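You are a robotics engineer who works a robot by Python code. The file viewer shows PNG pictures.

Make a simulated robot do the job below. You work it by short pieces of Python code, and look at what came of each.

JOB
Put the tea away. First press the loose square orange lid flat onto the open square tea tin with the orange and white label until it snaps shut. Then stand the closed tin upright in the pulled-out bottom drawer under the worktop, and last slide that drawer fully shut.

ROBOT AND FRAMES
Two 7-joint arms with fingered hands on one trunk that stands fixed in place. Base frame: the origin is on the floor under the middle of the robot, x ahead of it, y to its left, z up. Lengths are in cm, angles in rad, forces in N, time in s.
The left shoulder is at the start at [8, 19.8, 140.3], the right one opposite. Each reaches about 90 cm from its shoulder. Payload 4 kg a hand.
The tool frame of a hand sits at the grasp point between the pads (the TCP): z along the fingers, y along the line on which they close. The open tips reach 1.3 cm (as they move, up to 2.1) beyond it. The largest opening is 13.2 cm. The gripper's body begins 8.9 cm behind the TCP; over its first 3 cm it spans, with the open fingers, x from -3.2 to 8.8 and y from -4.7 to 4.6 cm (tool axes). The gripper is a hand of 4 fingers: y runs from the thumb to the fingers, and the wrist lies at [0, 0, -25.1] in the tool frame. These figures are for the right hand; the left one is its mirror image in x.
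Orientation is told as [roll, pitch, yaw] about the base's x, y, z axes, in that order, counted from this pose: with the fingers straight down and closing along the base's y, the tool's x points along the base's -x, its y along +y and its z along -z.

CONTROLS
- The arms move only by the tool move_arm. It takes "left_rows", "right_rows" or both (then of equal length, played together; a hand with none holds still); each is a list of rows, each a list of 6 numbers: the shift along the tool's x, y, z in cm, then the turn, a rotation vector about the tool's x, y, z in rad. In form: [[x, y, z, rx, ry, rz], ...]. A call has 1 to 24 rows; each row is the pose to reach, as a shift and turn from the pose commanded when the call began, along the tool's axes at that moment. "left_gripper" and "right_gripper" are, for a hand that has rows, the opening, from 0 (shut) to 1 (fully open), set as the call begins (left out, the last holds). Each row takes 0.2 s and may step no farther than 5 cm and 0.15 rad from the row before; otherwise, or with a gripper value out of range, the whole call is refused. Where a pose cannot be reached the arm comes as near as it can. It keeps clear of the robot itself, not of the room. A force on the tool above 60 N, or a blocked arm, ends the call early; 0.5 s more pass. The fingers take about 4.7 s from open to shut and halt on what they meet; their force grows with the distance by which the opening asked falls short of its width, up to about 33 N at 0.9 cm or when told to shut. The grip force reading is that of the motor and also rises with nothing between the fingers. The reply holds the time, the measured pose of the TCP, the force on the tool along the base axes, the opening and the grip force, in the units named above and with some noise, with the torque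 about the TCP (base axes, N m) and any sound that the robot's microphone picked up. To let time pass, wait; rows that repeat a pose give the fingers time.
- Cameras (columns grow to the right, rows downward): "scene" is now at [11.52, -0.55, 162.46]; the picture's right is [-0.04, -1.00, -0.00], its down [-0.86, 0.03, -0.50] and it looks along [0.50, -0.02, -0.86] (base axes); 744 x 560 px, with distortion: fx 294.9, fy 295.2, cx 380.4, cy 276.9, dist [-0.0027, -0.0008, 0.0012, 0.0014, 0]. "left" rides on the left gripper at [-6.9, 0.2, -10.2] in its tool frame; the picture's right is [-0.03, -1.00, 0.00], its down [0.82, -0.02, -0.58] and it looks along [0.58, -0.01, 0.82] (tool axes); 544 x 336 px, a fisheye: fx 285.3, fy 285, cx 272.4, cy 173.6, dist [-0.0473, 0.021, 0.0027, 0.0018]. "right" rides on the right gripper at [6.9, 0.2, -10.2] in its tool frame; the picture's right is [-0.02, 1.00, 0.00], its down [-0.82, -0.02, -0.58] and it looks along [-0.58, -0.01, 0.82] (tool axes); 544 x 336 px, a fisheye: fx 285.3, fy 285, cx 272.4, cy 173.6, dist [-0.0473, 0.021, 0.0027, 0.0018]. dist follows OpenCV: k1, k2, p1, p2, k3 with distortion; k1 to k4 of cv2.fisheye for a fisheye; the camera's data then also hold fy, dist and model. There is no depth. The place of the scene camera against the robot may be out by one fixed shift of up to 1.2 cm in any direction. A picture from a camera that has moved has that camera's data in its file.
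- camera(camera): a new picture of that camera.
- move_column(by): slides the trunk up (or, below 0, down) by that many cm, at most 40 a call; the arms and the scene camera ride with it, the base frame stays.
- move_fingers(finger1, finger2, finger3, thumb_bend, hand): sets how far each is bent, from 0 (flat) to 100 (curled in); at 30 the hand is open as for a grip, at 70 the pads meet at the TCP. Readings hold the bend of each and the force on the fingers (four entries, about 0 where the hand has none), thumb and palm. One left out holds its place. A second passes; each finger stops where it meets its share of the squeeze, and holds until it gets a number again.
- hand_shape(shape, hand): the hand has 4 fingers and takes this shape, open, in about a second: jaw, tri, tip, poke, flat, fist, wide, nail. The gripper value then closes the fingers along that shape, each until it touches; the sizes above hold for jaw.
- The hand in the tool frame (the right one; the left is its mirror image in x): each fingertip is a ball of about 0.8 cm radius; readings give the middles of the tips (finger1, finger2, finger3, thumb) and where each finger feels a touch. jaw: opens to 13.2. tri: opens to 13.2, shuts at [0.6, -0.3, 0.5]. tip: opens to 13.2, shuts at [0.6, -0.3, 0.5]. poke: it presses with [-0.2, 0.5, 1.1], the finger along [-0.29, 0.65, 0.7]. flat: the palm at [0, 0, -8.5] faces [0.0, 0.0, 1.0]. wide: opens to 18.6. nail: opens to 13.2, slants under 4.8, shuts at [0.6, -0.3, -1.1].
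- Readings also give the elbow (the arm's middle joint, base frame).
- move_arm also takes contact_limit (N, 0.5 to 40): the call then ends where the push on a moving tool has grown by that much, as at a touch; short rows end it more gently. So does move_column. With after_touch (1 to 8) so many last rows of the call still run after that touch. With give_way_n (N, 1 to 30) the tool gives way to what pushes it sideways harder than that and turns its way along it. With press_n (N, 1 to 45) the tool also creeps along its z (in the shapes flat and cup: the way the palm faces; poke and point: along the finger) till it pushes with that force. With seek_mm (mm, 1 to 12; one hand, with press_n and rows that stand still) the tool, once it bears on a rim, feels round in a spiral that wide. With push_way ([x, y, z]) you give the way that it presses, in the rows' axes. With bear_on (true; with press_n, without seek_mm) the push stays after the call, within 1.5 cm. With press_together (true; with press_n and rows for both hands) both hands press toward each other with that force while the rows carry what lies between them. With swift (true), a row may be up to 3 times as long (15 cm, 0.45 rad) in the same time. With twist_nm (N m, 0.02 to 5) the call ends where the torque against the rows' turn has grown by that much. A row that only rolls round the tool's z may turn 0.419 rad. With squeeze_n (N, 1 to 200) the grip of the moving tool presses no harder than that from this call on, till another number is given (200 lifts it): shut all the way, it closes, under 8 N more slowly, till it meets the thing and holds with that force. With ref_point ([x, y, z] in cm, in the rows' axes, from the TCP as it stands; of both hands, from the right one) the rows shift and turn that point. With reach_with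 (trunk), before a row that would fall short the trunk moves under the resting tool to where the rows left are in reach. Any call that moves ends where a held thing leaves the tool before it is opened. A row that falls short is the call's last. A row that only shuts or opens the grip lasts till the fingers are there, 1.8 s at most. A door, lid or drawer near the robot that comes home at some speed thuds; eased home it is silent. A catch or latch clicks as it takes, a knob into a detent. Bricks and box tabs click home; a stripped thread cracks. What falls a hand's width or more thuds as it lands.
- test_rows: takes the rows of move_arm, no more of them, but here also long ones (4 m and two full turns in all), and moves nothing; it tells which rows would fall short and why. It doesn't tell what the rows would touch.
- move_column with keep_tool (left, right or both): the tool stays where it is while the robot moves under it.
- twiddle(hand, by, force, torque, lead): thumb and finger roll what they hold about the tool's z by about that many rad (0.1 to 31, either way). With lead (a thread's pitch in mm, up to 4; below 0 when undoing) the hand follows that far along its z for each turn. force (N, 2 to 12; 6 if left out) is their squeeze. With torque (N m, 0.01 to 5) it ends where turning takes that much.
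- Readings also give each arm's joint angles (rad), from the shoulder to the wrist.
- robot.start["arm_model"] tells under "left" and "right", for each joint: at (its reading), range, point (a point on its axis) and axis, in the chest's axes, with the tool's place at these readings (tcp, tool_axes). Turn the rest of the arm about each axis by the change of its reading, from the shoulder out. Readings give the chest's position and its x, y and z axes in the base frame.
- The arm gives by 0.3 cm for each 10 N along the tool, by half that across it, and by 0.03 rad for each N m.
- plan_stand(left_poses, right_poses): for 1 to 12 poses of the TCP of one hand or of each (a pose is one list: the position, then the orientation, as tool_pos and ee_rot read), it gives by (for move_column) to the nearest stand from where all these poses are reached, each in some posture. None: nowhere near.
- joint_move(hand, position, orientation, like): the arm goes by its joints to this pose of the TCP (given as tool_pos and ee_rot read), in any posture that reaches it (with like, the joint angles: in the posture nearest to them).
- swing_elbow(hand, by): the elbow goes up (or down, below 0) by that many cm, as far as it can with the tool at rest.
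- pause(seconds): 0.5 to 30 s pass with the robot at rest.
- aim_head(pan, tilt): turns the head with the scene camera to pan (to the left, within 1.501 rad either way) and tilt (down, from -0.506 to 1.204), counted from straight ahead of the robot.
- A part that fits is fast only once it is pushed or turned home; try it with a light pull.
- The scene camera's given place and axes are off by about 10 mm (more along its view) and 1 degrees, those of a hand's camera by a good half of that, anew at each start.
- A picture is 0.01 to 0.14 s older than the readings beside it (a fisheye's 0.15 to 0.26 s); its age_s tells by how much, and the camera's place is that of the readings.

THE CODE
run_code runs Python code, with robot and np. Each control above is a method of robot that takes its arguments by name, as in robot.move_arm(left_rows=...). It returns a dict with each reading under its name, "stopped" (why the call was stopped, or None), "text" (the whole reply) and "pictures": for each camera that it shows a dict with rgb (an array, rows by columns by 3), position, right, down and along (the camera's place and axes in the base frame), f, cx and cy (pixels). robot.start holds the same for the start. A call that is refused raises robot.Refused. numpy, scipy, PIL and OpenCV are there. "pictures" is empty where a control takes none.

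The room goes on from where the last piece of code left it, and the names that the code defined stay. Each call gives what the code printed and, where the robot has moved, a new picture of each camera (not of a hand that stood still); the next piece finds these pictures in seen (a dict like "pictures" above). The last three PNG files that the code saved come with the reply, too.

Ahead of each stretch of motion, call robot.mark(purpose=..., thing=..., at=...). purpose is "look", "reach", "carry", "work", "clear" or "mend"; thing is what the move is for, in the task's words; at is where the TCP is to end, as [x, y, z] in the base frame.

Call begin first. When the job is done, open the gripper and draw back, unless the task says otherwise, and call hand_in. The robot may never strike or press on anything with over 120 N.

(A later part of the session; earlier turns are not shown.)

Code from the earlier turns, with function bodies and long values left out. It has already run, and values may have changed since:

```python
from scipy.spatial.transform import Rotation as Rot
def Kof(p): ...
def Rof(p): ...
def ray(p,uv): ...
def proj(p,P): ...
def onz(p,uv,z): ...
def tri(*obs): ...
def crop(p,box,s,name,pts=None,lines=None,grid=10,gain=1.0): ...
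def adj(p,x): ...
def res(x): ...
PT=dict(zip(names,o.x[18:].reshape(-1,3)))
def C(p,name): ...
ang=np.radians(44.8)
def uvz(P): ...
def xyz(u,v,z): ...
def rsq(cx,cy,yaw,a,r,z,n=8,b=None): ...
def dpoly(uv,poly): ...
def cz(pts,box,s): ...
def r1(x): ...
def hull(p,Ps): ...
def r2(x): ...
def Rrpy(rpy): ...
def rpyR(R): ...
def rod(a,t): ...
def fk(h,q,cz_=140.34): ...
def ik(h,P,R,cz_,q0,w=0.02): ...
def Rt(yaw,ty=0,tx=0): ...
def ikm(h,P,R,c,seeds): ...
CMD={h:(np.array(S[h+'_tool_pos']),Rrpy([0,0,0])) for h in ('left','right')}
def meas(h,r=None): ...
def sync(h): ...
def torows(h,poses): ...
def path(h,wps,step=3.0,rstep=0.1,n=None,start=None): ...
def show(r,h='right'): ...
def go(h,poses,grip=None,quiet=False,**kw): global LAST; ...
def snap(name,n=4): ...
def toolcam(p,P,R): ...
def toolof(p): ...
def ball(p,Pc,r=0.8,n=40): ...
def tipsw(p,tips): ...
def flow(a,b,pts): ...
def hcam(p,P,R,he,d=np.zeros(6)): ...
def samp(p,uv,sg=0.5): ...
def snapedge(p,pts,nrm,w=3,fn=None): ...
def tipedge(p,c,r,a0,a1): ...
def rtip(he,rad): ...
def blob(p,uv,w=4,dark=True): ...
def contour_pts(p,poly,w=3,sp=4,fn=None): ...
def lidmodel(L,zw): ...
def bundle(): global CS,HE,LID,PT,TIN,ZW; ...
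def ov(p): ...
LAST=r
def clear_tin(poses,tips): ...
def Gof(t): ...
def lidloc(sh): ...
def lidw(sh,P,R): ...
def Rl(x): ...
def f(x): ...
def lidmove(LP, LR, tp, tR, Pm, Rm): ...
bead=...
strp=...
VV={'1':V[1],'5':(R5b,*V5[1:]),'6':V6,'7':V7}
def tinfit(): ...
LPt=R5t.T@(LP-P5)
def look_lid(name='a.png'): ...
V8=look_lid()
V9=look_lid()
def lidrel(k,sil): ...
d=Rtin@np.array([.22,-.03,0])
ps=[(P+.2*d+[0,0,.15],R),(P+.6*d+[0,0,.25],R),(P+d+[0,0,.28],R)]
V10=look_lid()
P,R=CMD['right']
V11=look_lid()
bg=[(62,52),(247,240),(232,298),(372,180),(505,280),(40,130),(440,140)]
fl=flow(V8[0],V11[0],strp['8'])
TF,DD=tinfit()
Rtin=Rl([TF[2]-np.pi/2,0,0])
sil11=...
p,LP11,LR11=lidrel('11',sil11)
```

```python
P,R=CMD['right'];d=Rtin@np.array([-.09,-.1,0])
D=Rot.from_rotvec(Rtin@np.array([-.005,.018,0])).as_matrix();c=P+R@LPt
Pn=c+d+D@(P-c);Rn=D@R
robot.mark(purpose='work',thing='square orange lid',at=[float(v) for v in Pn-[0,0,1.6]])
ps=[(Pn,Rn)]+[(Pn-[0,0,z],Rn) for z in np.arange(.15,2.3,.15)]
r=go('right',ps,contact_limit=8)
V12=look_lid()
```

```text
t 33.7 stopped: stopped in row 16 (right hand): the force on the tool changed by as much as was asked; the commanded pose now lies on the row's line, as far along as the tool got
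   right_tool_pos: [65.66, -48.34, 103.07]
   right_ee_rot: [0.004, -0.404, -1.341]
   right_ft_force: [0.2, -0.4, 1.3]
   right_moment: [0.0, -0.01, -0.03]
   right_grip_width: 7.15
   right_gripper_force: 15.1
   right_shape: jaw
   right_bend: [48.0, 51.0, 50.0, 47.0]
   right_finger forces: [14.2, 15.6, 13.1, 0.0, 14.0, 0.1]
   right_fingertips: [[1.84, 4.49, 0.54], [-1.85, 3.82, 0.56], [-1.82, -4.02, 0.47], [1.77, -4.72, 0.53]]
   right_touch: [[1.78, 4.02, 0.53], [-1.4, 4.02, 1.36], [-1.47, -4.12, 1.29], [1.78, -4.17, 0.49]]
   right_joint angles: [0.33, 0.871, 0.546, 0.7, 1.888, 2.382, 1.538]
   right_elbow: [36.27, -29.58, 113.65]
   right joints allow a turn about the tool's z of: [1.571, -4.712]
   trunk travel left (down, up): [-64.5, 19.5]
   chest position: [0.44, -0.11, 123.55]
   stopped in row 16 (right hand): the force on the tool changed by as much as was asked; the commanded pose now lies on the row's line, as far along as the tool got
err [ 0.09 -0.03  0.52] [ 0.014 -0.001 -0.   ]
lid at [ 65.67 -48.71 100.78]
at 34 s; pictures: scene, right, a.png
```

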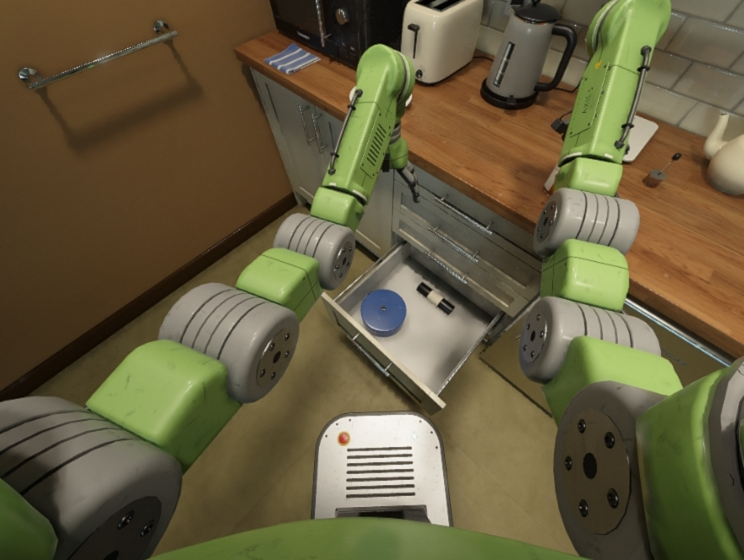

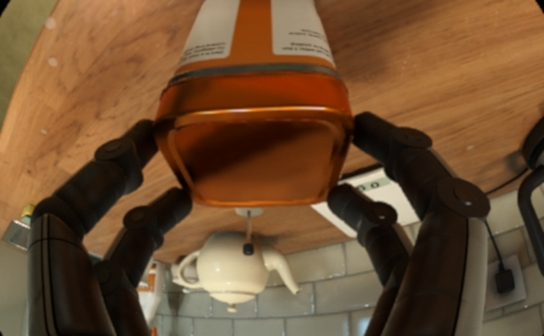

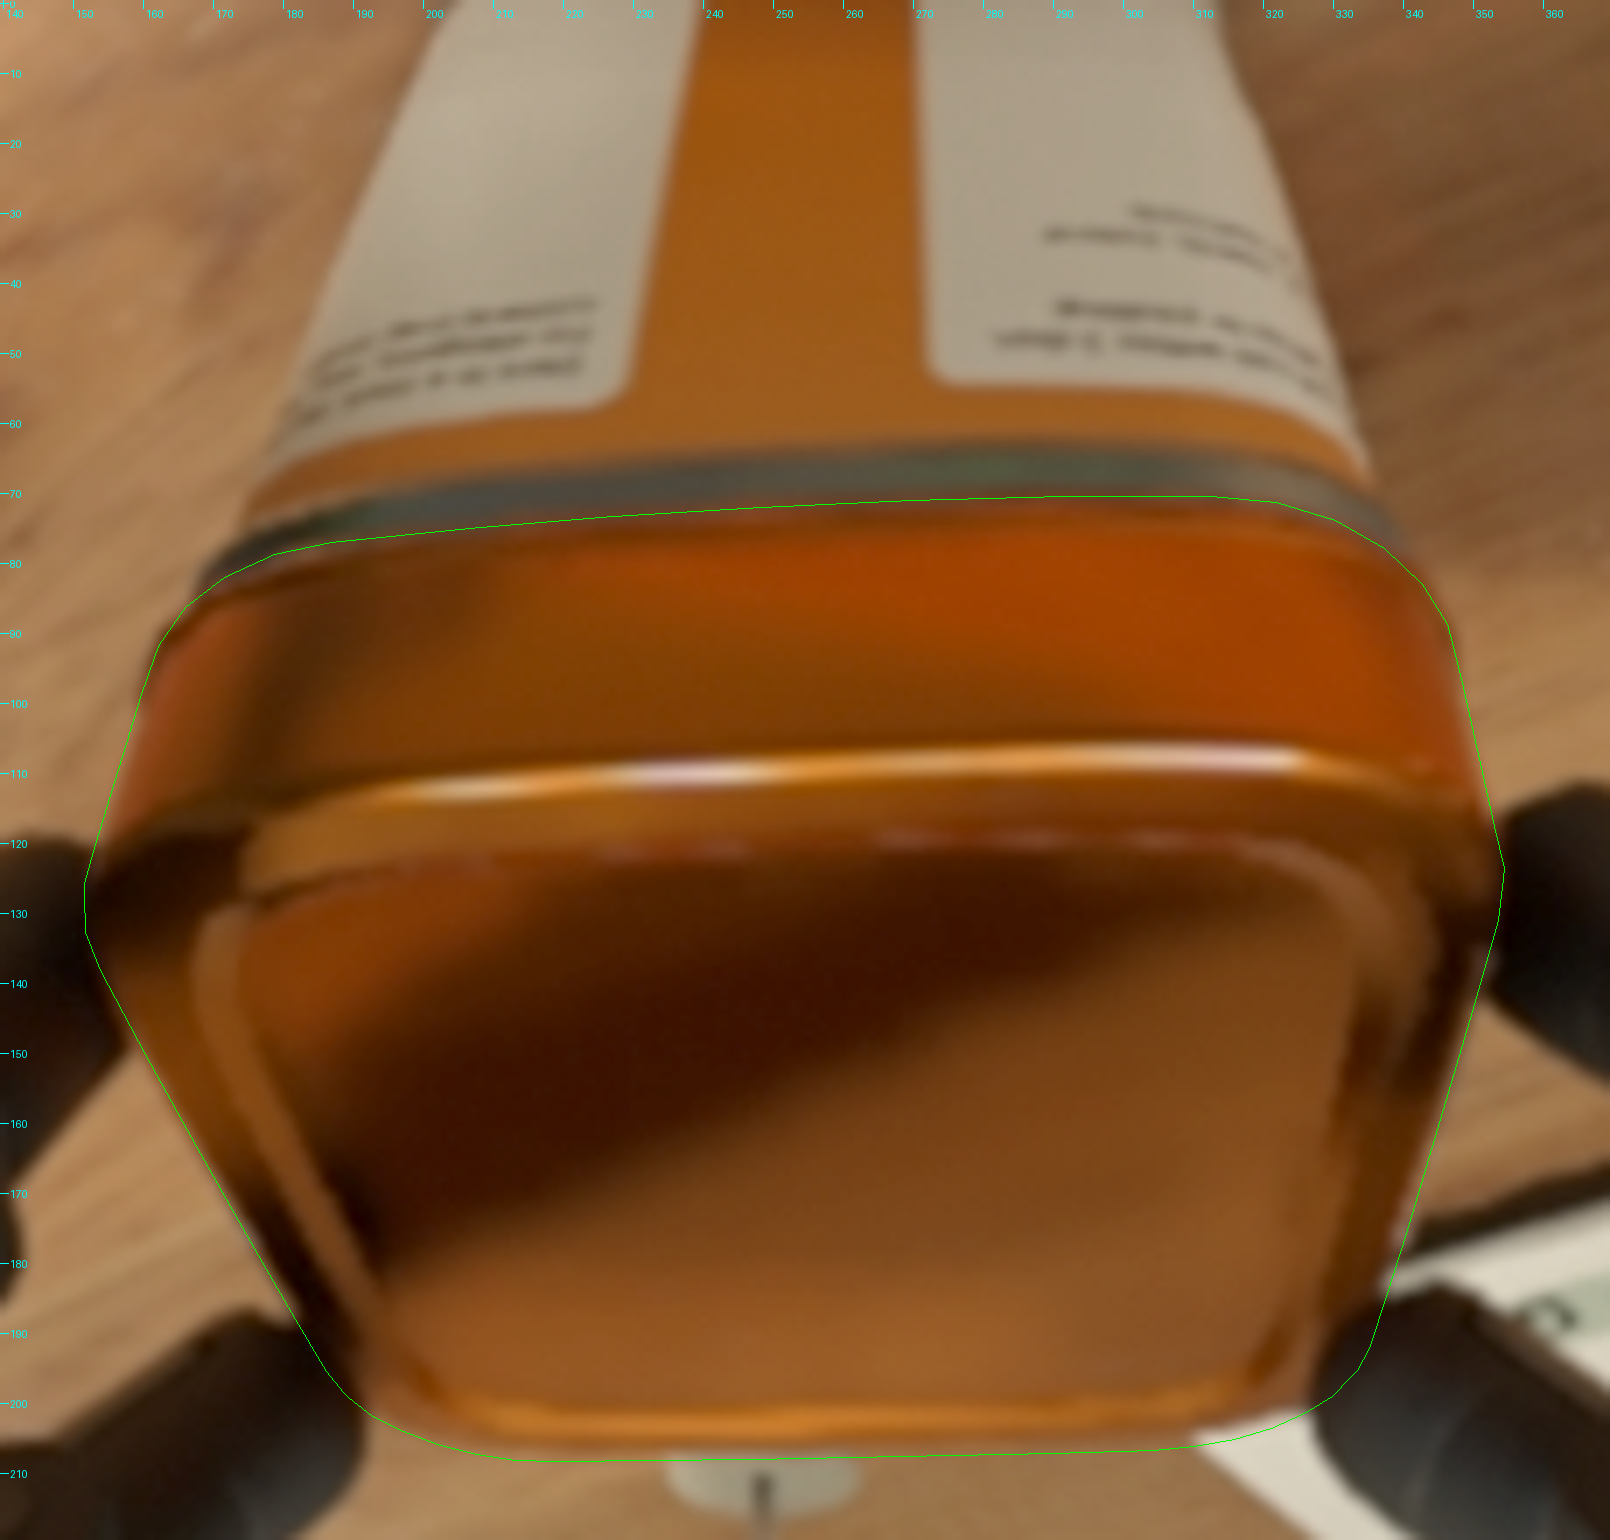

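```python
P,R=CMD['right']
robot.mark(purpose='work',thing='square orange lid',at=[float(v) for v in P-[0,0,.2]])
r=go('right',[(P,R)]*10,press_n=28,push_way=[float(v) for v in R.T@np.array([0,0,-1.])])
V13=look_lid()
```

```text
t 35.9 stopped: None
   right_tool_pos: [65.61, -48.4, 103.05]
   right_ee_rot: [0.009, -0.423, -1.343]
   right_ft_force: [1.9, -1.4, 26.8]
   right_mean force: [2.54, -2.26, 21.74]
   right_moment: [-0.15, 0.25, 0.0]
   right_grip_width: 7.16
   right_gripper_force: 14.9
   right_shape: jaw
   right_bend: [48.0, 51.0, 51.0, 47.0]
   right_finger forces: [15.0, 17.9, 17.5, 0.0, 13.0, 0.0]
   right_fingertips: [[1.84, 4.49, 0.54], [-1.78, 4.01, 0.48], [-1.73, -3.98, 0.37], [1.87, -4.73, 0.53]]
   right_touch: [[1.74, 4.01, 0.44], [-1.42, 4.0, 1.31], [-1.53, -4.05, 1.23], [1.79, -4.09, 0.54]]
   right_joint angles: [0.326, 0.864, 0.527, 0.723, 1.901, 2.349, 1.562]
   right_elbow: [36.29, -29.35, 113.24]
   right joints allow a turn about the tool's z of: [1.571, -4.887]
   trunk travel left (down, up): [-64.5, 19.5]
   chest position: [0.15, 0.22, 123.62]
   heard: snap
err [-0.05 -0.06 -0.02] [-0.017 -0.009  0.   ]
lid at [ 65.64 -48.81 100.76]
at 36 s; pictures: scene, a.png
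```

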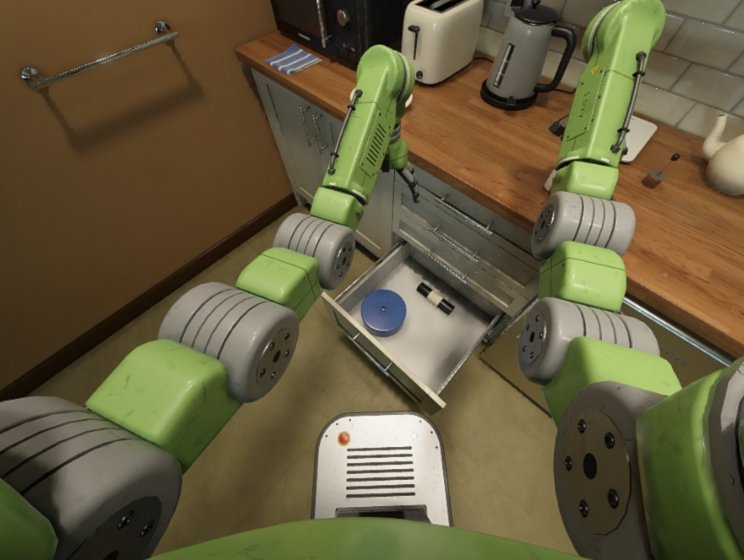

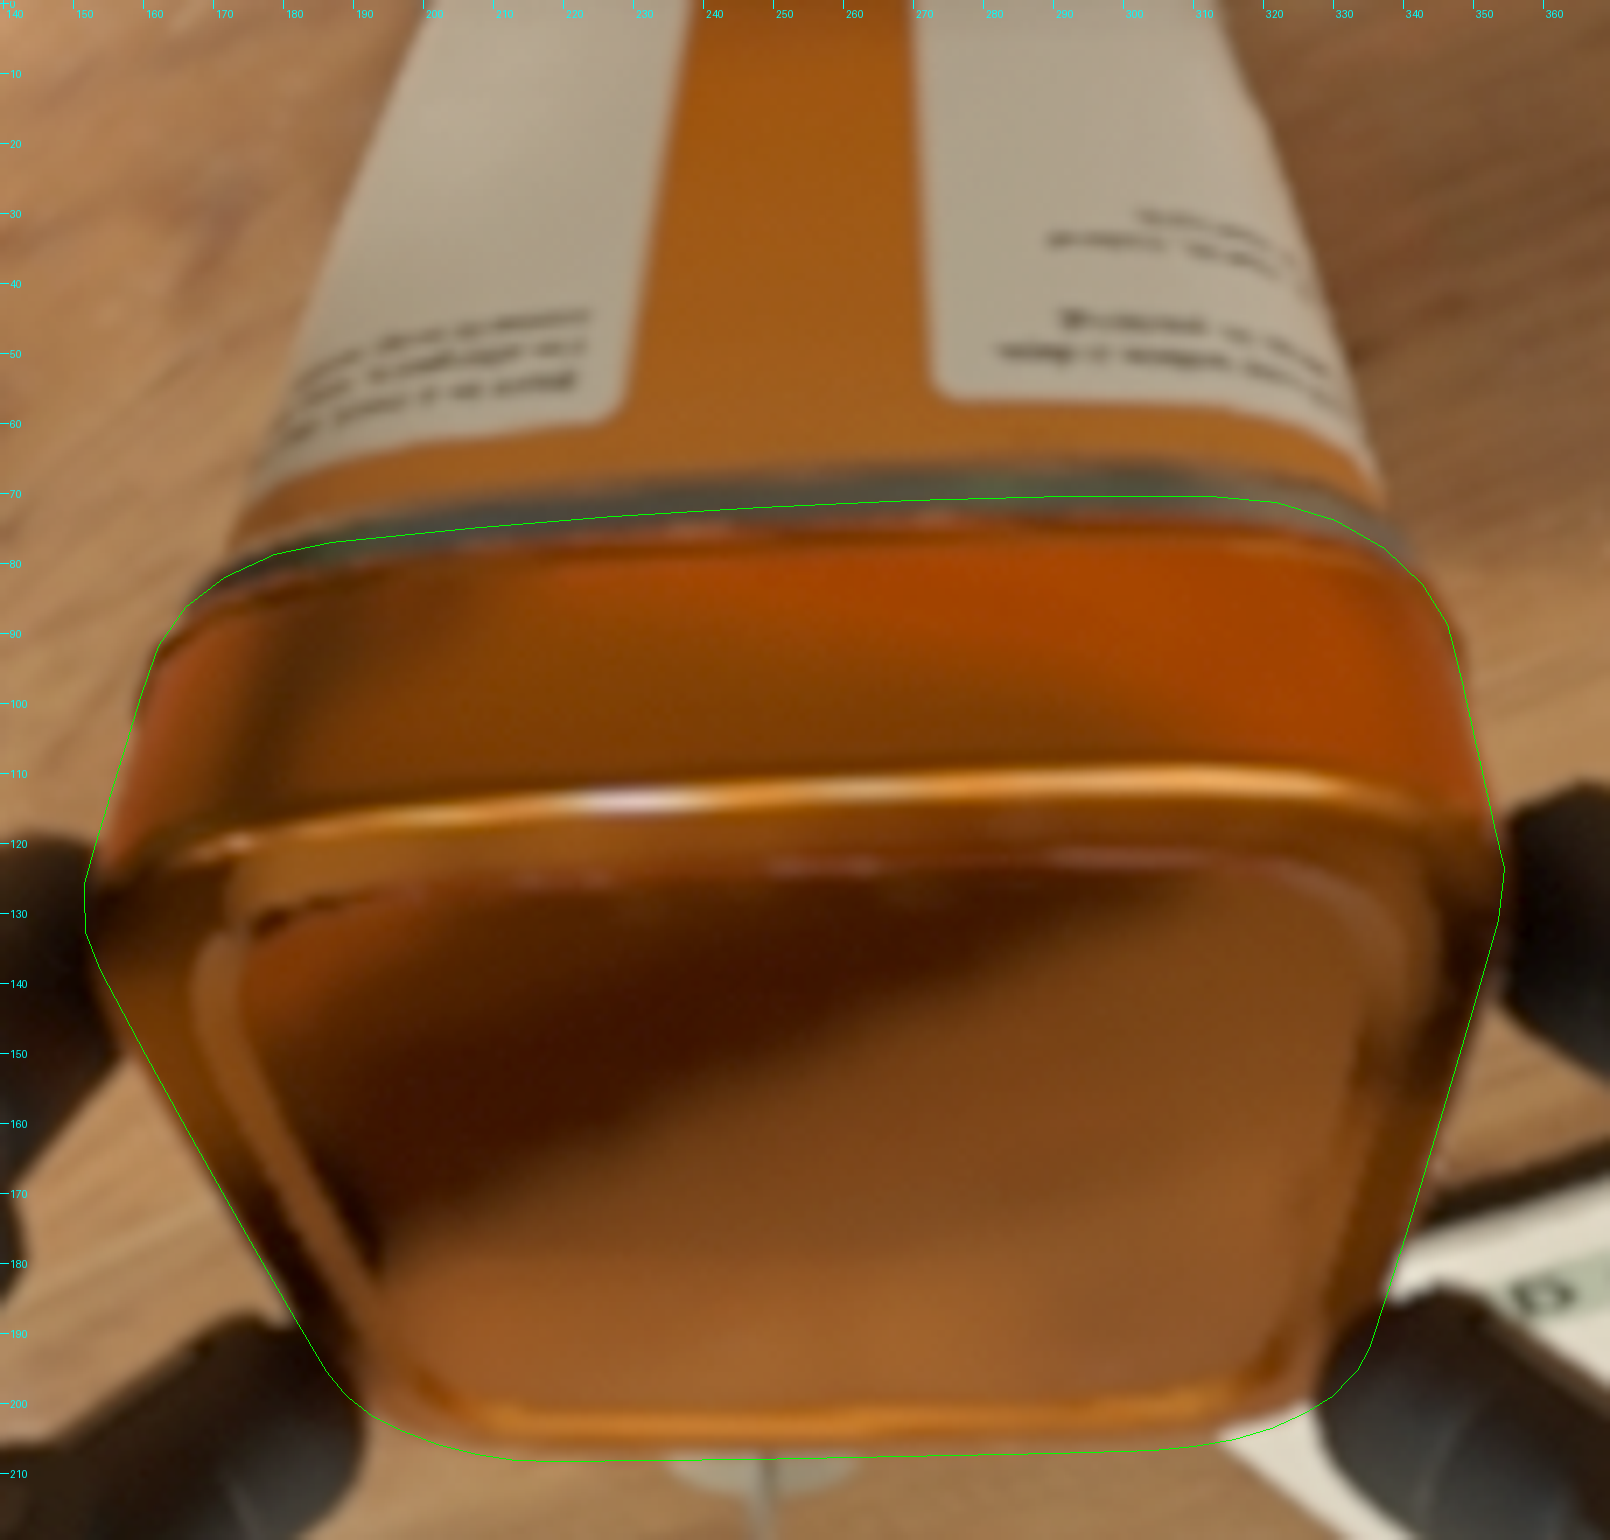

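```python
P,R=CMD['right'];ZS=P[2]
robot.mark(purpose='work',thing='square orange lid',at=[float(v) for v in P+[0,0,.7]])
r=go('right',[(P+[0,0,z],R) for z in (.25,.5,.75,.9,.9,.9)])
V14=look_lid()
```

```text
t 37.2 stopped: None
   right_tool_pos: [65.62, -48.4, 103.08]
   right_ee_rot: [0.009, -0.413, -1.341]
   right_ft_force: [2.2, -0.8, 13.5]
   right_mean force: [1.27, -1.77, 14.38]
   right_moment: [-0.05, 0.16, -0.01]
   right_grip_width: 7.16
   right_gripper_force: 14.8
   right_shape: jaw
   right_bend: [48.0, 51.0, 51.0, 47.0]
   right_finger forces: [15.0, 16.8, 15.9, 0.0, 13.0, 0.0]
   right_fingertips: [[1.84, 4.49, 0.54], [-1.78, 4.01, 0.48], [-1.79, -4.02, 0.45], [1.87, -4.73, 0.53]]
   right_touch: [[1.85, 4.01, 0.48], [-1.36, 4.03, 1.35], [-1.53, -3.99, 1.14], [1.8, -4.09, 0.49]]
   right_joint angles: [0.328, 0.867, 0.534, 0.714, 1.895, 2.368, 1.548]
   right_elbow: [36.42, -29.33, 113.58]
   right joints allow a turn about the tool's z of: [1.571, -4.712]
   trunk travel left (down, up): [-64.5, 19.5]
   chest position: [0.27, -0.02, 123.6]
err [ 0.01  0.   -0.87] [0.01  0.002 0.002]
lid at [ 65.65 -48.79 100.79]
at 37 s; pictures: scene, a.png
```

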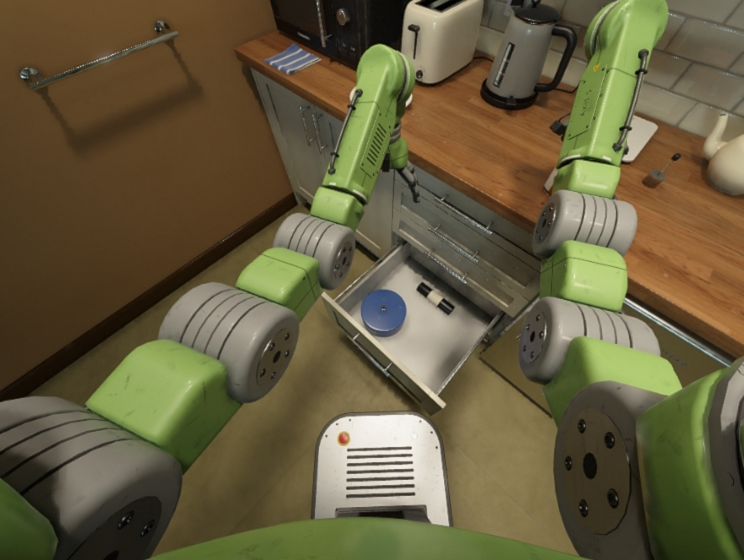

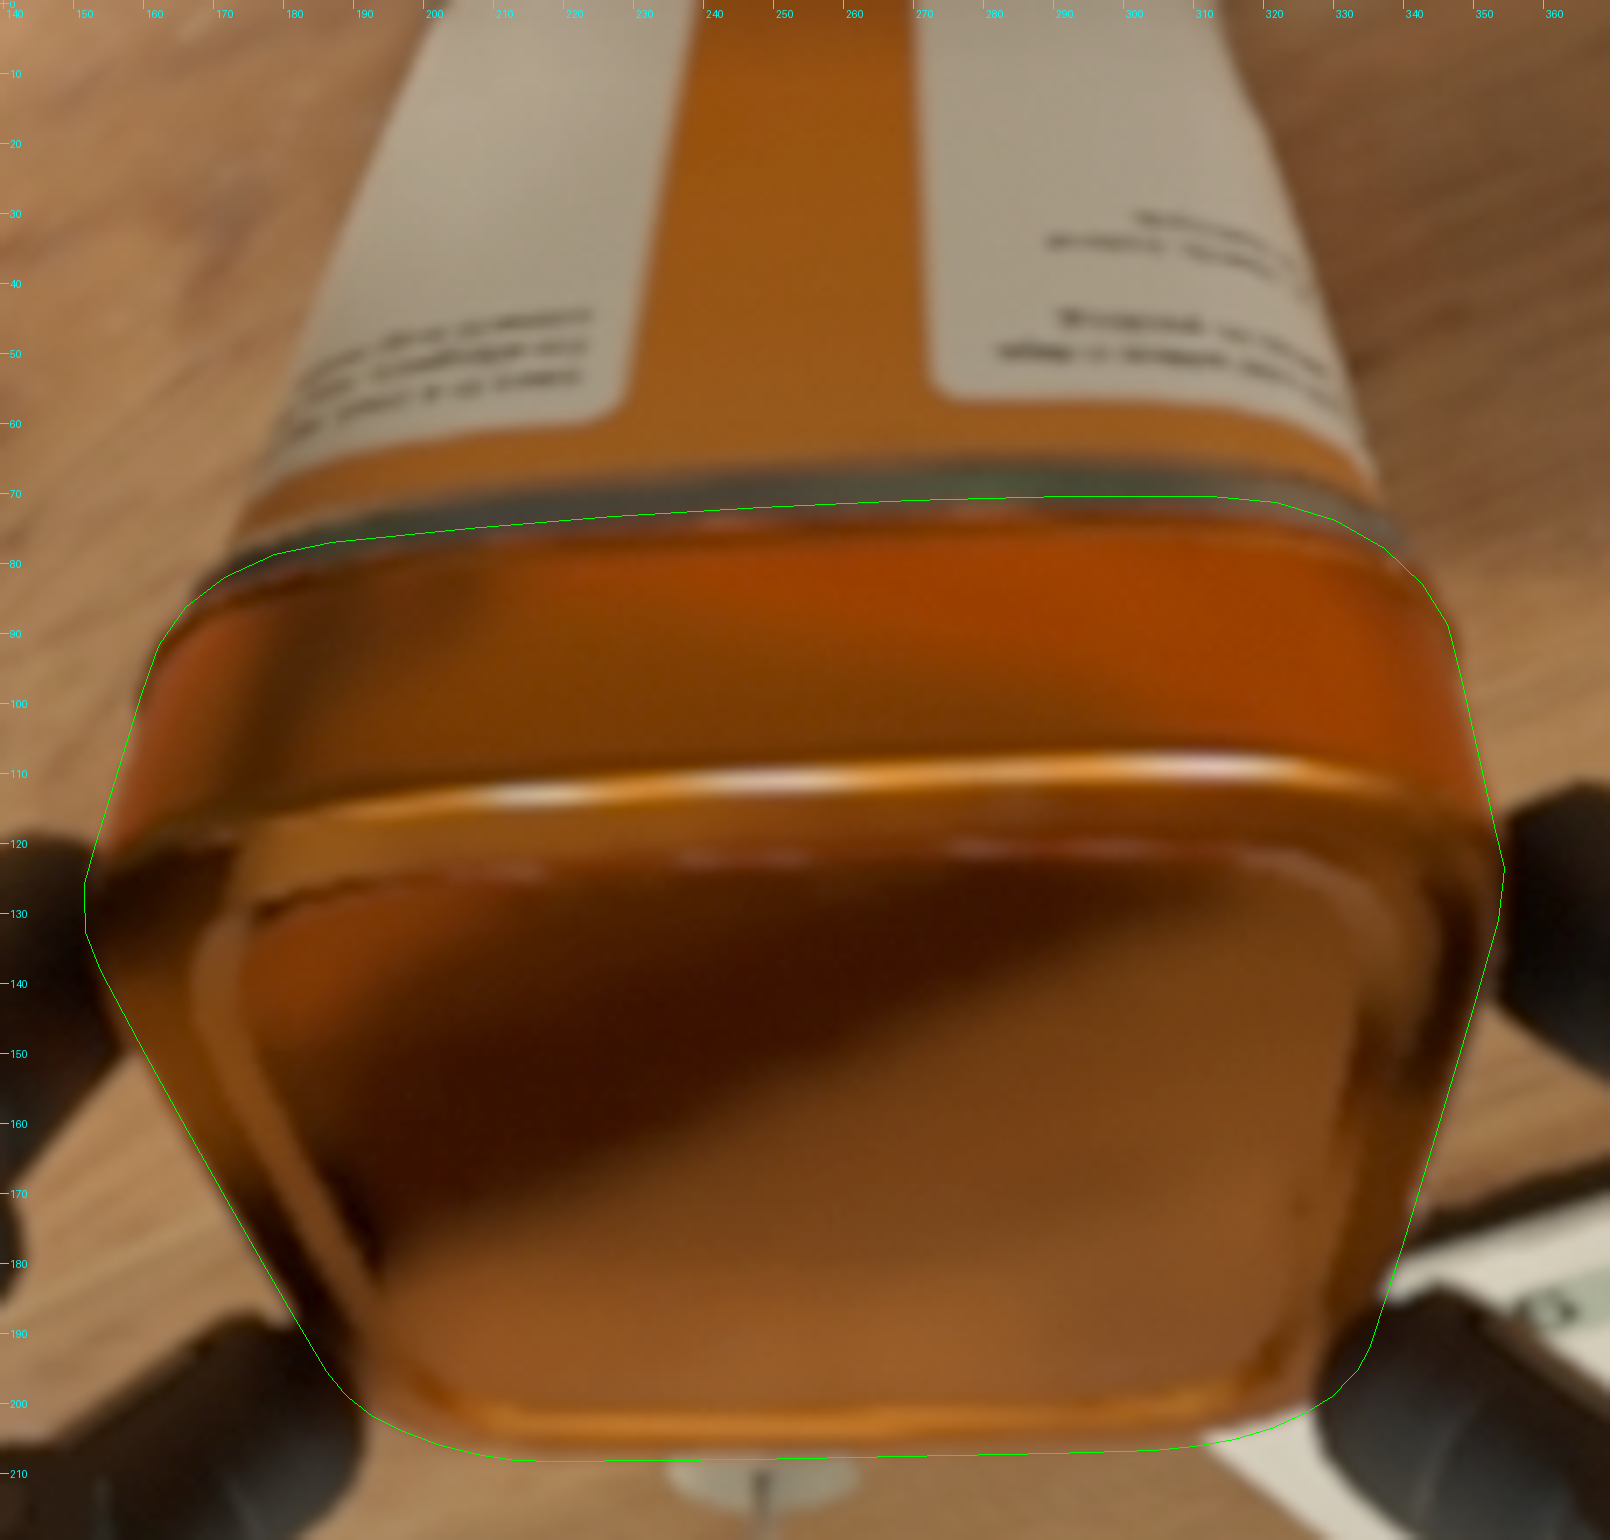

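```python
P,R=CMD['right']
r=go('right',[(P+[0,0,z],R) for z in (.4,.8,1.2,1.5,1.65,1.65,1.65)]);sync('right')
V15=look_lid()
print(flow(V14[0],V15[0],[(228,59),(273,56)]))
```

```text
t 38.7 stopped: None
   right_tool_pos: [65.6, -48.29, 103.48]
   right_ee_rot: [0.004, -0.405, -1.339]
   right_ft_force: [0.0, -0.5, -2.8]
   right_mean force: [-0.05, 0.0, -2.95]
   right_moment: [0.02, 0.03, -0.03]
   right_grip_width: 7.17
   right_gripper_force: 15.0
   right_shape: jaw
   right_bend: [48.0, 51.0, 50.0, 47.0]
   right_finger forces: [13.4, 15.0, 13.7, 0.1, 12.7, 0.1]
   right_fingertips: [[1.84, 4.49, 0.54], [-1.77, 3.79, 0.51], [-1.82, -4.14, 0.51], [1.87, -4.73, 0.53]]
   right_touch: [[1.81, 4.0, 0.54], [-1.38, 3.98, 1.27], [-1.54, -4.14, 1.3], [1.77, -4.15, 0.49]]
   right_joint angles: [0.33, 0.88, 0.546, 0.698, 1.881, 2.393, 1.527]
   right_elbow: [36.44, -29.25, 114.14]
   right joints allow a turn about the tool's z of: [1.571, -4.712]
   trunk travel left (down, up): [-64.5, 19.5]
   chest position: [0.56, -0.23, 123.56]
err [-0.01  0.11 -2.12] [0.016 0.009 0.002]
lid at [ 65.61 -48.67 101.19]
[[ 0.13014221 -0.7634506 ]
 [-0.6609192  -0.7195358 ]]
at 39 s; pictures: scene, right, a.png
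```

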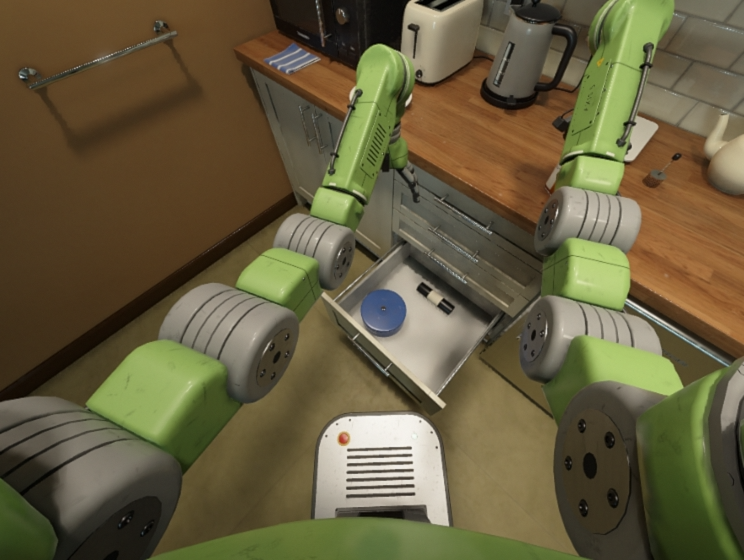

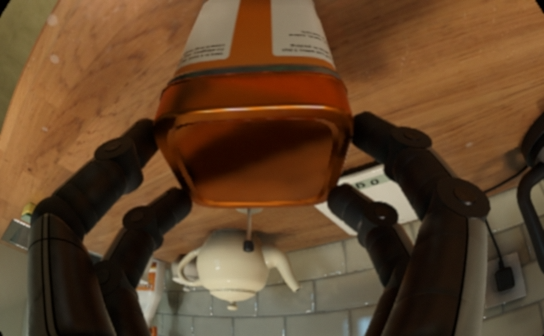

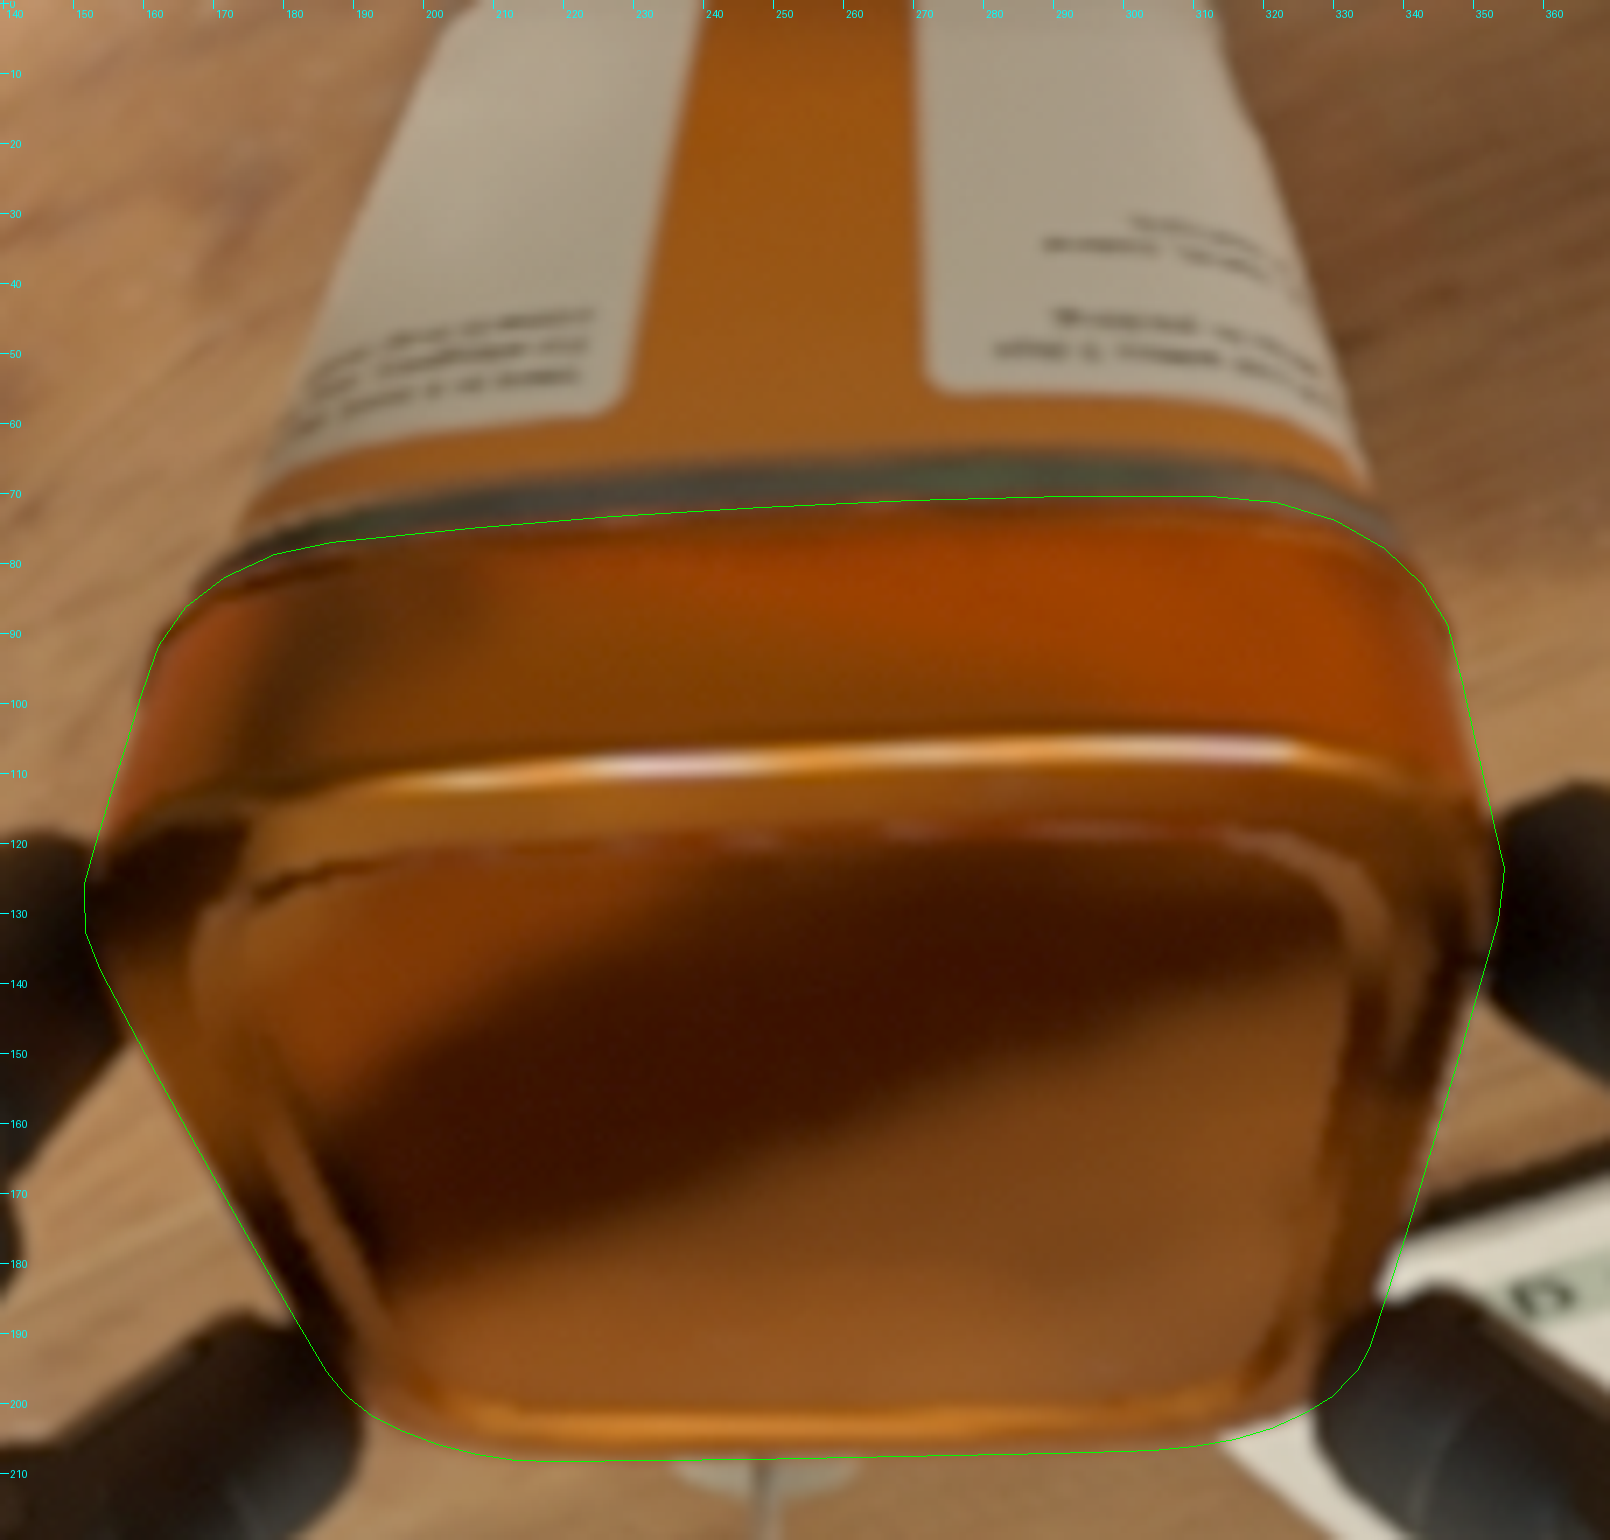

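```python
for n in ('frontL_out','frontL_in','frontR_out','frontR_in','hL','hR','hLend','hRend','floorFL','topFL','h3R','h2R','h1R','knob','rollR'): print(n,uvz(PT[n]).round(1))
YD=ang-np.pi/2
TG=-.32
RB=Rt(.238-np.pi/2,TG);RD=Rt(YD,TG)
PB=np.array([65.6,-48.45,98.6])
q=np.array(LAST['right_joint angles'])
ps=path('right',[(PB+[-.5,.5,3.5],RB),(xyz(15,62,102),Rt(YD-.15,TG)),(xyz(18,54,90),RD),(xyz(18,53,72),RD)],start=(PB,RB),step=4.5)
print(len(ps))
for p_,r_ in ps:
    q,e=ik('right',p_,r_,123.5,q);print(uvz(p_).round(1),round(e,2),q.round(2),uvz(fk('right',q,123.5)[2][[2,3,5]]).round(0).tolist())
for c in (95,90,85):
    print(c)
    for p_,r_ in [(xyz(18,53,24.7),RD),(xyz(18,50,46),RD),(xyz(15,26,46),Rt(YD,-.5)),(xyz(15,25,38),Rt(YD,-.5)),(xyz(15,25,38),Rt(YD,-.7)),(xyz(15,50,38),Rt(YD,-.7)),(xyz(15,70,38),Rt(YD,-.7))]:
        q,e=ik('right',p_,r_,c,q);print(uvz(p_).round(1),round(e,2),q.round(2),fk('right',q,c)[2][[2,3,5]].round(0).tolist())
```

```text
frontL_out [60.8 29.5 42.7]
frontL_in [60.9 31.1 42.5]
frontR_out [ 0.5 29.4 42.6]
frontR_in [ 0.6 31.  42.6]
hL [38.8 25.9 39.7]
hR [22.5 25.8 39.8]
hLend [41.  25.6 39.5]
hRend [20.5 25.7 39.9]
floorFL [56.4 32.4 18.4]
topFL [56.7 31.9 31.6]
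h3R [22.4 68.4 49.8]
h2R [22.4 68.2 64.8]
h1R [22.5 68.3 79.4]
knob [42.9 46.9 27.3]
rollR [20.9 69.8 19.9]
16
[ 12.4  80.4 100.8] 0.0 [0.36 0.93 0.45 0.67 1.99 2.35 1.57] [[-3.0, 32.0, 114.0], [5.0, 47.0, 114.0], [16.0, 74.0, 125.0]]
[ 12.4  79.7 102.1] 0.0 [0.35 0.91 0.51 0.66 1.95 2.41 1.52] [[-3.0, 32.0, 113.0], [5.0, 47.0, 114.0], [16.0, 73.0, 126.0]]
[ 12.6  77.8 102.1] 0.0 [0.34 0.8  0.64 0.69 1.89 2.48 1.44] [[-3.0, 30.0, 112.0], [4.0, 46.0, 113.0], [16.0, 71.0, 126.0]]
[ 12.9  74.3 102.1] 0.0 [0.31 0.6  0.86 0.72 1.81 2.59 1.29] [[-4.0, 28.0, 110.0], [4.0, 43.0, 111.0], [16.0, 67.0, 126.0]]
[ 13.5  69.6 102.1] 0.0 [0.27 0.35 1.13 0.75 1.75 2.68 1.14] [[-5.0, 25.0, 108.0], [3.0, 39.0, 110.0], [16.0, 62.0, 126.0]]
[ 14.3  64.8 102. ] 0.0 [0.21 0.12 1.37 0.79 1.7  2.75 1.03] [[-7.0, 21.0, 107.0], [2.0, 36.0, 109.0], [16.0, 57.0, 126.0]]
[ 15.3  61.2 101.9] 0.0 [ 0.16 -0.04  1.5   0.83  1.68  2.78  0.97] [[-9.0, 19.0, 107.0], [1.0, 33.0, 108.0], [16.0, 53.0, 126.0]]
[16.4 58.1 99.3] 0.0 [ 0.1  -0.18  1.48  0.97  1.7   2.75  1.  ] [[-10.0, 17.0, 107.0], [1.0, 31.0, 106.0], [17.0, 50.0, 123.0]]
[17.5 55.5 94.9] 0.0 [ 0.04 -0.27  1.35  1.17  1.78  2.66  1.09] [[-11.0, 16.0, 107.0], [-0.0, 28.0, 103.0], [18.0, 48.0, 119.0]]
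[18.  54.1 90.4] 0.0 [ 0.01 -0.3   1.18  1.3   1.89  2.53  1.22] [[-12.0, 16.0, 107.0], [-1.0, 27.0, 100.0], [18.0, 46.0, 114.0]]
[18.  53.7 86.7] 0.0 [ 0.   -0.3   1.05  1.37  1.99  2.41  1.34] [[-12.0, 16.0, 107.0], [-2.0, 26.0, 98.0], [18.0, 46.0, 111.0]]
[18.  53.4 83. ] 0.0 [-0.   -0.29  0.94  1.4   2.09  2.27  1.46] [[-12.0, 16.0, 107.0], [-2.0, 25.0, 96.0], [18.0, 45.0, 107.0]]
[18.  53.2 79.5] 0.0 [-0.01 -0.29  0.84  1.41  2.17  2.15  1.56] [[-12.0, 16.0, 107.0], [-3.0, 25.0, 95.0], [18.0, 45.0, 103.0]]
[18.  53.1 76.4] 0.0 [-0.01 -0.27  0.76  1.4   2.23  2.04  1.64] [[-11.0, 16.0, 107.0], [-4.0, 24.0, 94.0], [18.0, 45.0, 100.0]]
[18.  53.  73.9] 0.0 [-0.01 -0.26  0.7   1.38  2.28  1.94  1.71] [[-11.0, 17.0, 107.0], [-4.0, 24.0, 94.0], [18.0, 45.0, 98.0]]
[18. 53. 72.] 0.0 [-0.01 -0.24  0.66  1.36  2.32  1.88  1.75] [[-11.0, 17.0, 107.0], [-4.0, 24.0, 93.0], [18.0, 45.0, 96.0]]
95
[18.  53.  24.7] 0.0 [-0.01  0.08  0.22  0.89  2.55  1.15  2.19] [[9.0, -20.0, 78.0], [18.0, -20.0, 63.0], [45.0, -19.0, 49.0]]
[18. 50. 46.] 0.0 [-0.07 -0.39  0.84  1.37  2.26  1.96  1.76] [[2.0, -20.0, 79.0], [12.0, -19.0, 66.0], [42.0, -17.0, 70.0]]
[15. 26. 46.] 0.0 [-1.02 -0.77  0.85  1.66  1.79  2.32  2.42] [[2.0, -30.0, 83.0], [4.0, -25.0, 66.0], [20.0, 1.0, 68.0]]
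[15. 25. 38.] 0.0 [-1.06 -0.63  0.64  1.53  1.97  2.06  2.71] [[3.0, -28.0, 81.0], [5.0, -25.0, 65.0], [20.0, 1.0, 60.0]]
[15. 25. 38.] 0.0 [-1.21 -0.56  0.62  1.39  1.74  2.18  2.78] [[5.0, -28.0, 81.0], [6.0, -24.0, 64.0], [17.0, 4.0, 57.0]]
[15. 50. 38.] 0.0 [-0.23 -0.48  0.57  1.39  2.11  1.36  2.38] [[0.0, -21.0, 80.0], [5.0, -20.0, 64.0], [34.0, -13.0, 57.0]]
[15. 70. 38.] 0.0 [0.19 0.05 0.42 0.97 2.38 1.04 2.09] [[9.0, -20.0, 78.0], [19.0, -22.0, 65.0], [49.0, -28.0, 57.0]]
90
[18.  53.  24.7] 0.0 [-0.01 -0.09  0.45  0.99  2.51  1.34  2.08] [[6.0, -20.0, 73.0], [16.0, -20.0, 59.0], [45.0, -19.0, 49.0]]
[18. 50. 46.] 0.0 [-0.07 -0.49  1.09  1.3   2.2   2.08  1.67] [[0.0, -20.0, 75.0], [12.0, -19.0, 63.0], [42.0, -17.0, 70.0]]
[15. 26. 46.] 0.0 [-1.02 -0.92  1.12  1.62  1.69  2.44  2.29] [[1.0, -31.0, 80.0], [4.0, -25.0, 64.0], [20.0, 1.0, 68.0]]
[15. 25. 38.] 0.0 [-1.06 -0.78  0.87  1.54  1.88  2.19  2.58] [[2.0, -30.0, 78.0], [5.0, -25.0, 62.0], [20.0, 1.0, 60.0]]
[15. 25. 38.] 0.0 [-1.21 -0.72  0.88  1.39  1.64  2.31  2.64] [[4.0, -30.0, 77.0], [6.0, -24.0, 61.0], [17.0, 4.0, 57.0]]
[15. 50. 38.] 0.0 [-0.23 -0.62  0.79  1.41  2.1   1.47  2.27] [[-2.0, -22.0, 76.0], [5.0, -20.0, 60.0], [34.0, -13.0, 57.0]]
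[15. 70. 38.] 0.0 [ 0.19 -0.07  0.63  1.    2.38  1.18  1.98] [[7.0, -19.0, 73.0], [19.0, -22.0, 61.0], [49.0, -28.0, 57.0]]
85
[18.  53.  24.7] 0.0 [-0.01 -0.23  0.68  1.03  2.47  1.49  1.99] [[4.0, -20.0, 69.0], [15.0, -20.0, 55.0], [45.0, -19.0, 49.0]]
[18. 50. 46.] 0.0 [-0.07 -0.58  1.35  1.2   2.13  2.18  1.6 ] [[-1.0, -20.0, 71.0], [13.0, -19.0, 61.0], [42.0, -17.0, 70.0]]
[15. 26. 46.] 0.0 [-1.02 -1.09  1.4   1.56  1.6   2.54  2.18] [[0.0, -32.0, 77.0], [5.0, -25.0, 62.0], [20.0, 1.0, 68.0]]
[15. 25. 38.] 0.0 [-1.06 -0.92  1.12  1.52  1.79  2.32  2.46] [[1.0, -31.0, 75.0], [5.0, -25.0, 59.0], [20.0, 1.0, 60.0]]
[15. 25. 38.] 0.0 [-1.21 -0.88  1.15  1.36  1.55  2.42  2.52] [[3.0, -32.0, 74.0], [6.0, -24.0, 59.0], [17.0, 4.0, 57.0]]
[15. 50. 38.] 0.0 [-0.23 -0.75  1.02  1.41  2.08  1.57  2.18] [[-3.0, -22.0, 73.0], [5.0, -20.0, 58.0], [34.0, -13.0, 57.0]]
[15. 70. 38.] 0.0 [ 0.19 -0.16  0.84  0.99  2.36  1.3   1.88] [[5.0, -19.0, 68.0], [18.0, -22.0, 58.0], [49.0, -28.0, 57.0]]
at 39 s; pictures: none, as the robot has not moved
```

```python
P,R=CMD['right']
robot.mark(purpose='reach',thing='closed tea tin',at=[65.6,-48.5,98.6])
r=go('right',[(P-[0,0,z],R) for z in (.25,.45,.6)],quiet=True);print(r['right_ft_force'],r['right_tool_pos'],r['stopped'])
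P,R=CMD['right']
r=go('right',[(P,R)],grip=.76,quiet=True);print(r['right_grip_width'],r['right_finger forces'],r['stopped'])
assert r['right_grip_width']>9
sync('right');P,R=CMD['right'];c=P+R@LPt;print(c)
PB=np.array([c[0],c[1],98.6])-Rtin@np.array([.2,0,0])
r=go('right',path('right',[(PB,RB)],n=6),contact_limit=6)
V16=(snap('right'),*meas('right'))
```

```text
err [ 0.01 -0.11  0.15] [-0.001 -0.    -0.   ]
[0.1, -0.6, -2.1] [65.61, -48.4, 103.03] None
err [0.03 0.03 0.1 ] [-0.001 -0.    -0.   ]
9.85 [0.0, 0.0, 0.0, 0.1, 0.0, 0.0] None
[ 65.64236823 -48.63910068 100.68801906]
t 43.3 stopped: None
   right_tool_pos: [65.71, -48.27, 98.52]
   right_ee_rot: [-0.001, -0.321, -1.333]
   right_ft_force: [0.2, 0.3, -0.2]
   right_moment: [-0.02, -0.01, -0.01]
   right_grip_width: 9.85
   right_gripper_force: 0.0
   right_shape: jaw
   right_bend: [40.0, 39.0, 40.0, 41.0]
   right_finger forces: [0.1, 0.0, 0.1, 0.1, 0.0, 0.0]
   right_fingertips: [[1.85, 5.76, 0.67], [-1.79, 5.75, 0.56], [-1.81, -5.83, 0.49], [1.93, -5.87, 0.47]]
   right_joint angles: [0.358, 0.89, 0.433, 0.709, 2.012, 2.32, 1.593]
   right_elbow: [36.26, -30.34, 112.34]
   right joints allow a turn about the tool's z of: [1.396, -4.887]
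   trunk travel left (down, up): [-64.5, 19.5]
   chest position: [0.53, -0.22, 123.56]
err [ 0.11  0.17 -0.08] [-0.001  0.001 -0.001]
at 43 s; pictures: scene, right
```

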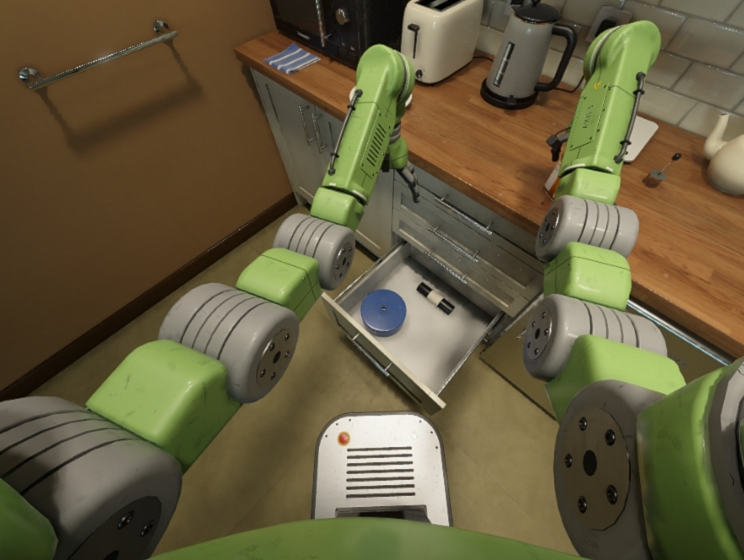

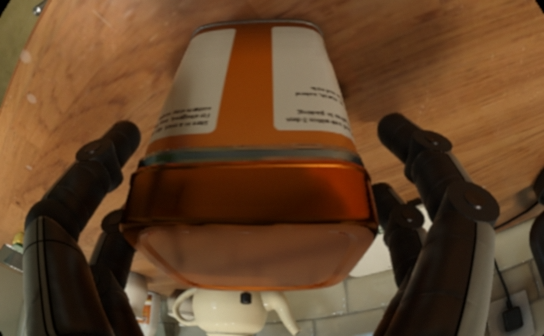

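```python
P,R=CMD['right']
r=go('right',[(P,R)],grip=0,squeeze_n=16)
V17=(snap('right'),*meas('right'));crop(V17[0],(0,0,544,336),2,'a.png',grid=50)
```

```text
t 45.5 stopped: None
   right_tool_pos: [65.83, -48.38, 98.55]
   right_ee_rot: [-0.001, -0.319, -1.333]
   right_ft_force: [0.6, -0.7, -0.1]
   right_mean force: [0.0, -0.37, -0.18]
   right_moment: [0.05, 0.02, -0.01]
   right_grip_width: 6.72
   right_gripper_force: 15.9
   right_shape: jaw
   right_bend: [50.0, 50.0, 49.0, 49.0]
   right_finger forces: [14.0, 14.0, 13.5, 0.0, 13.9, 0.1]
   right_fingertips: [[1.79, 4.12, 0.5], [-1.78, 4.03, 0.53], [-1.74, -4.26, 0.48], [1.79, -4.37, 0.44]]
   right_touch: [[1.79, 3.55, 0.56], [-1.75, 3.6, 0.48], [-1.66, -3.7, 0.48], [1.8, -3.77, 0.63]]
   right_joint angles: [0.36, 0.892, 0.433, 0.707, 2.012, 2.32, 1.593]
   right_elbow: [36.26, -30.34, 112.34]
   right joints allow a turn about the tool's z of: [1.396, -4.887]
   trunk travel left (down, up): [-64.5, 19.5]
   chest position: [0.55, -0.22, 123.56]
err [ 0.23  0.06 -0.05] [ 0.001  0.001 -0.001]
at 46 s; pictures: scene, right, a.png
```

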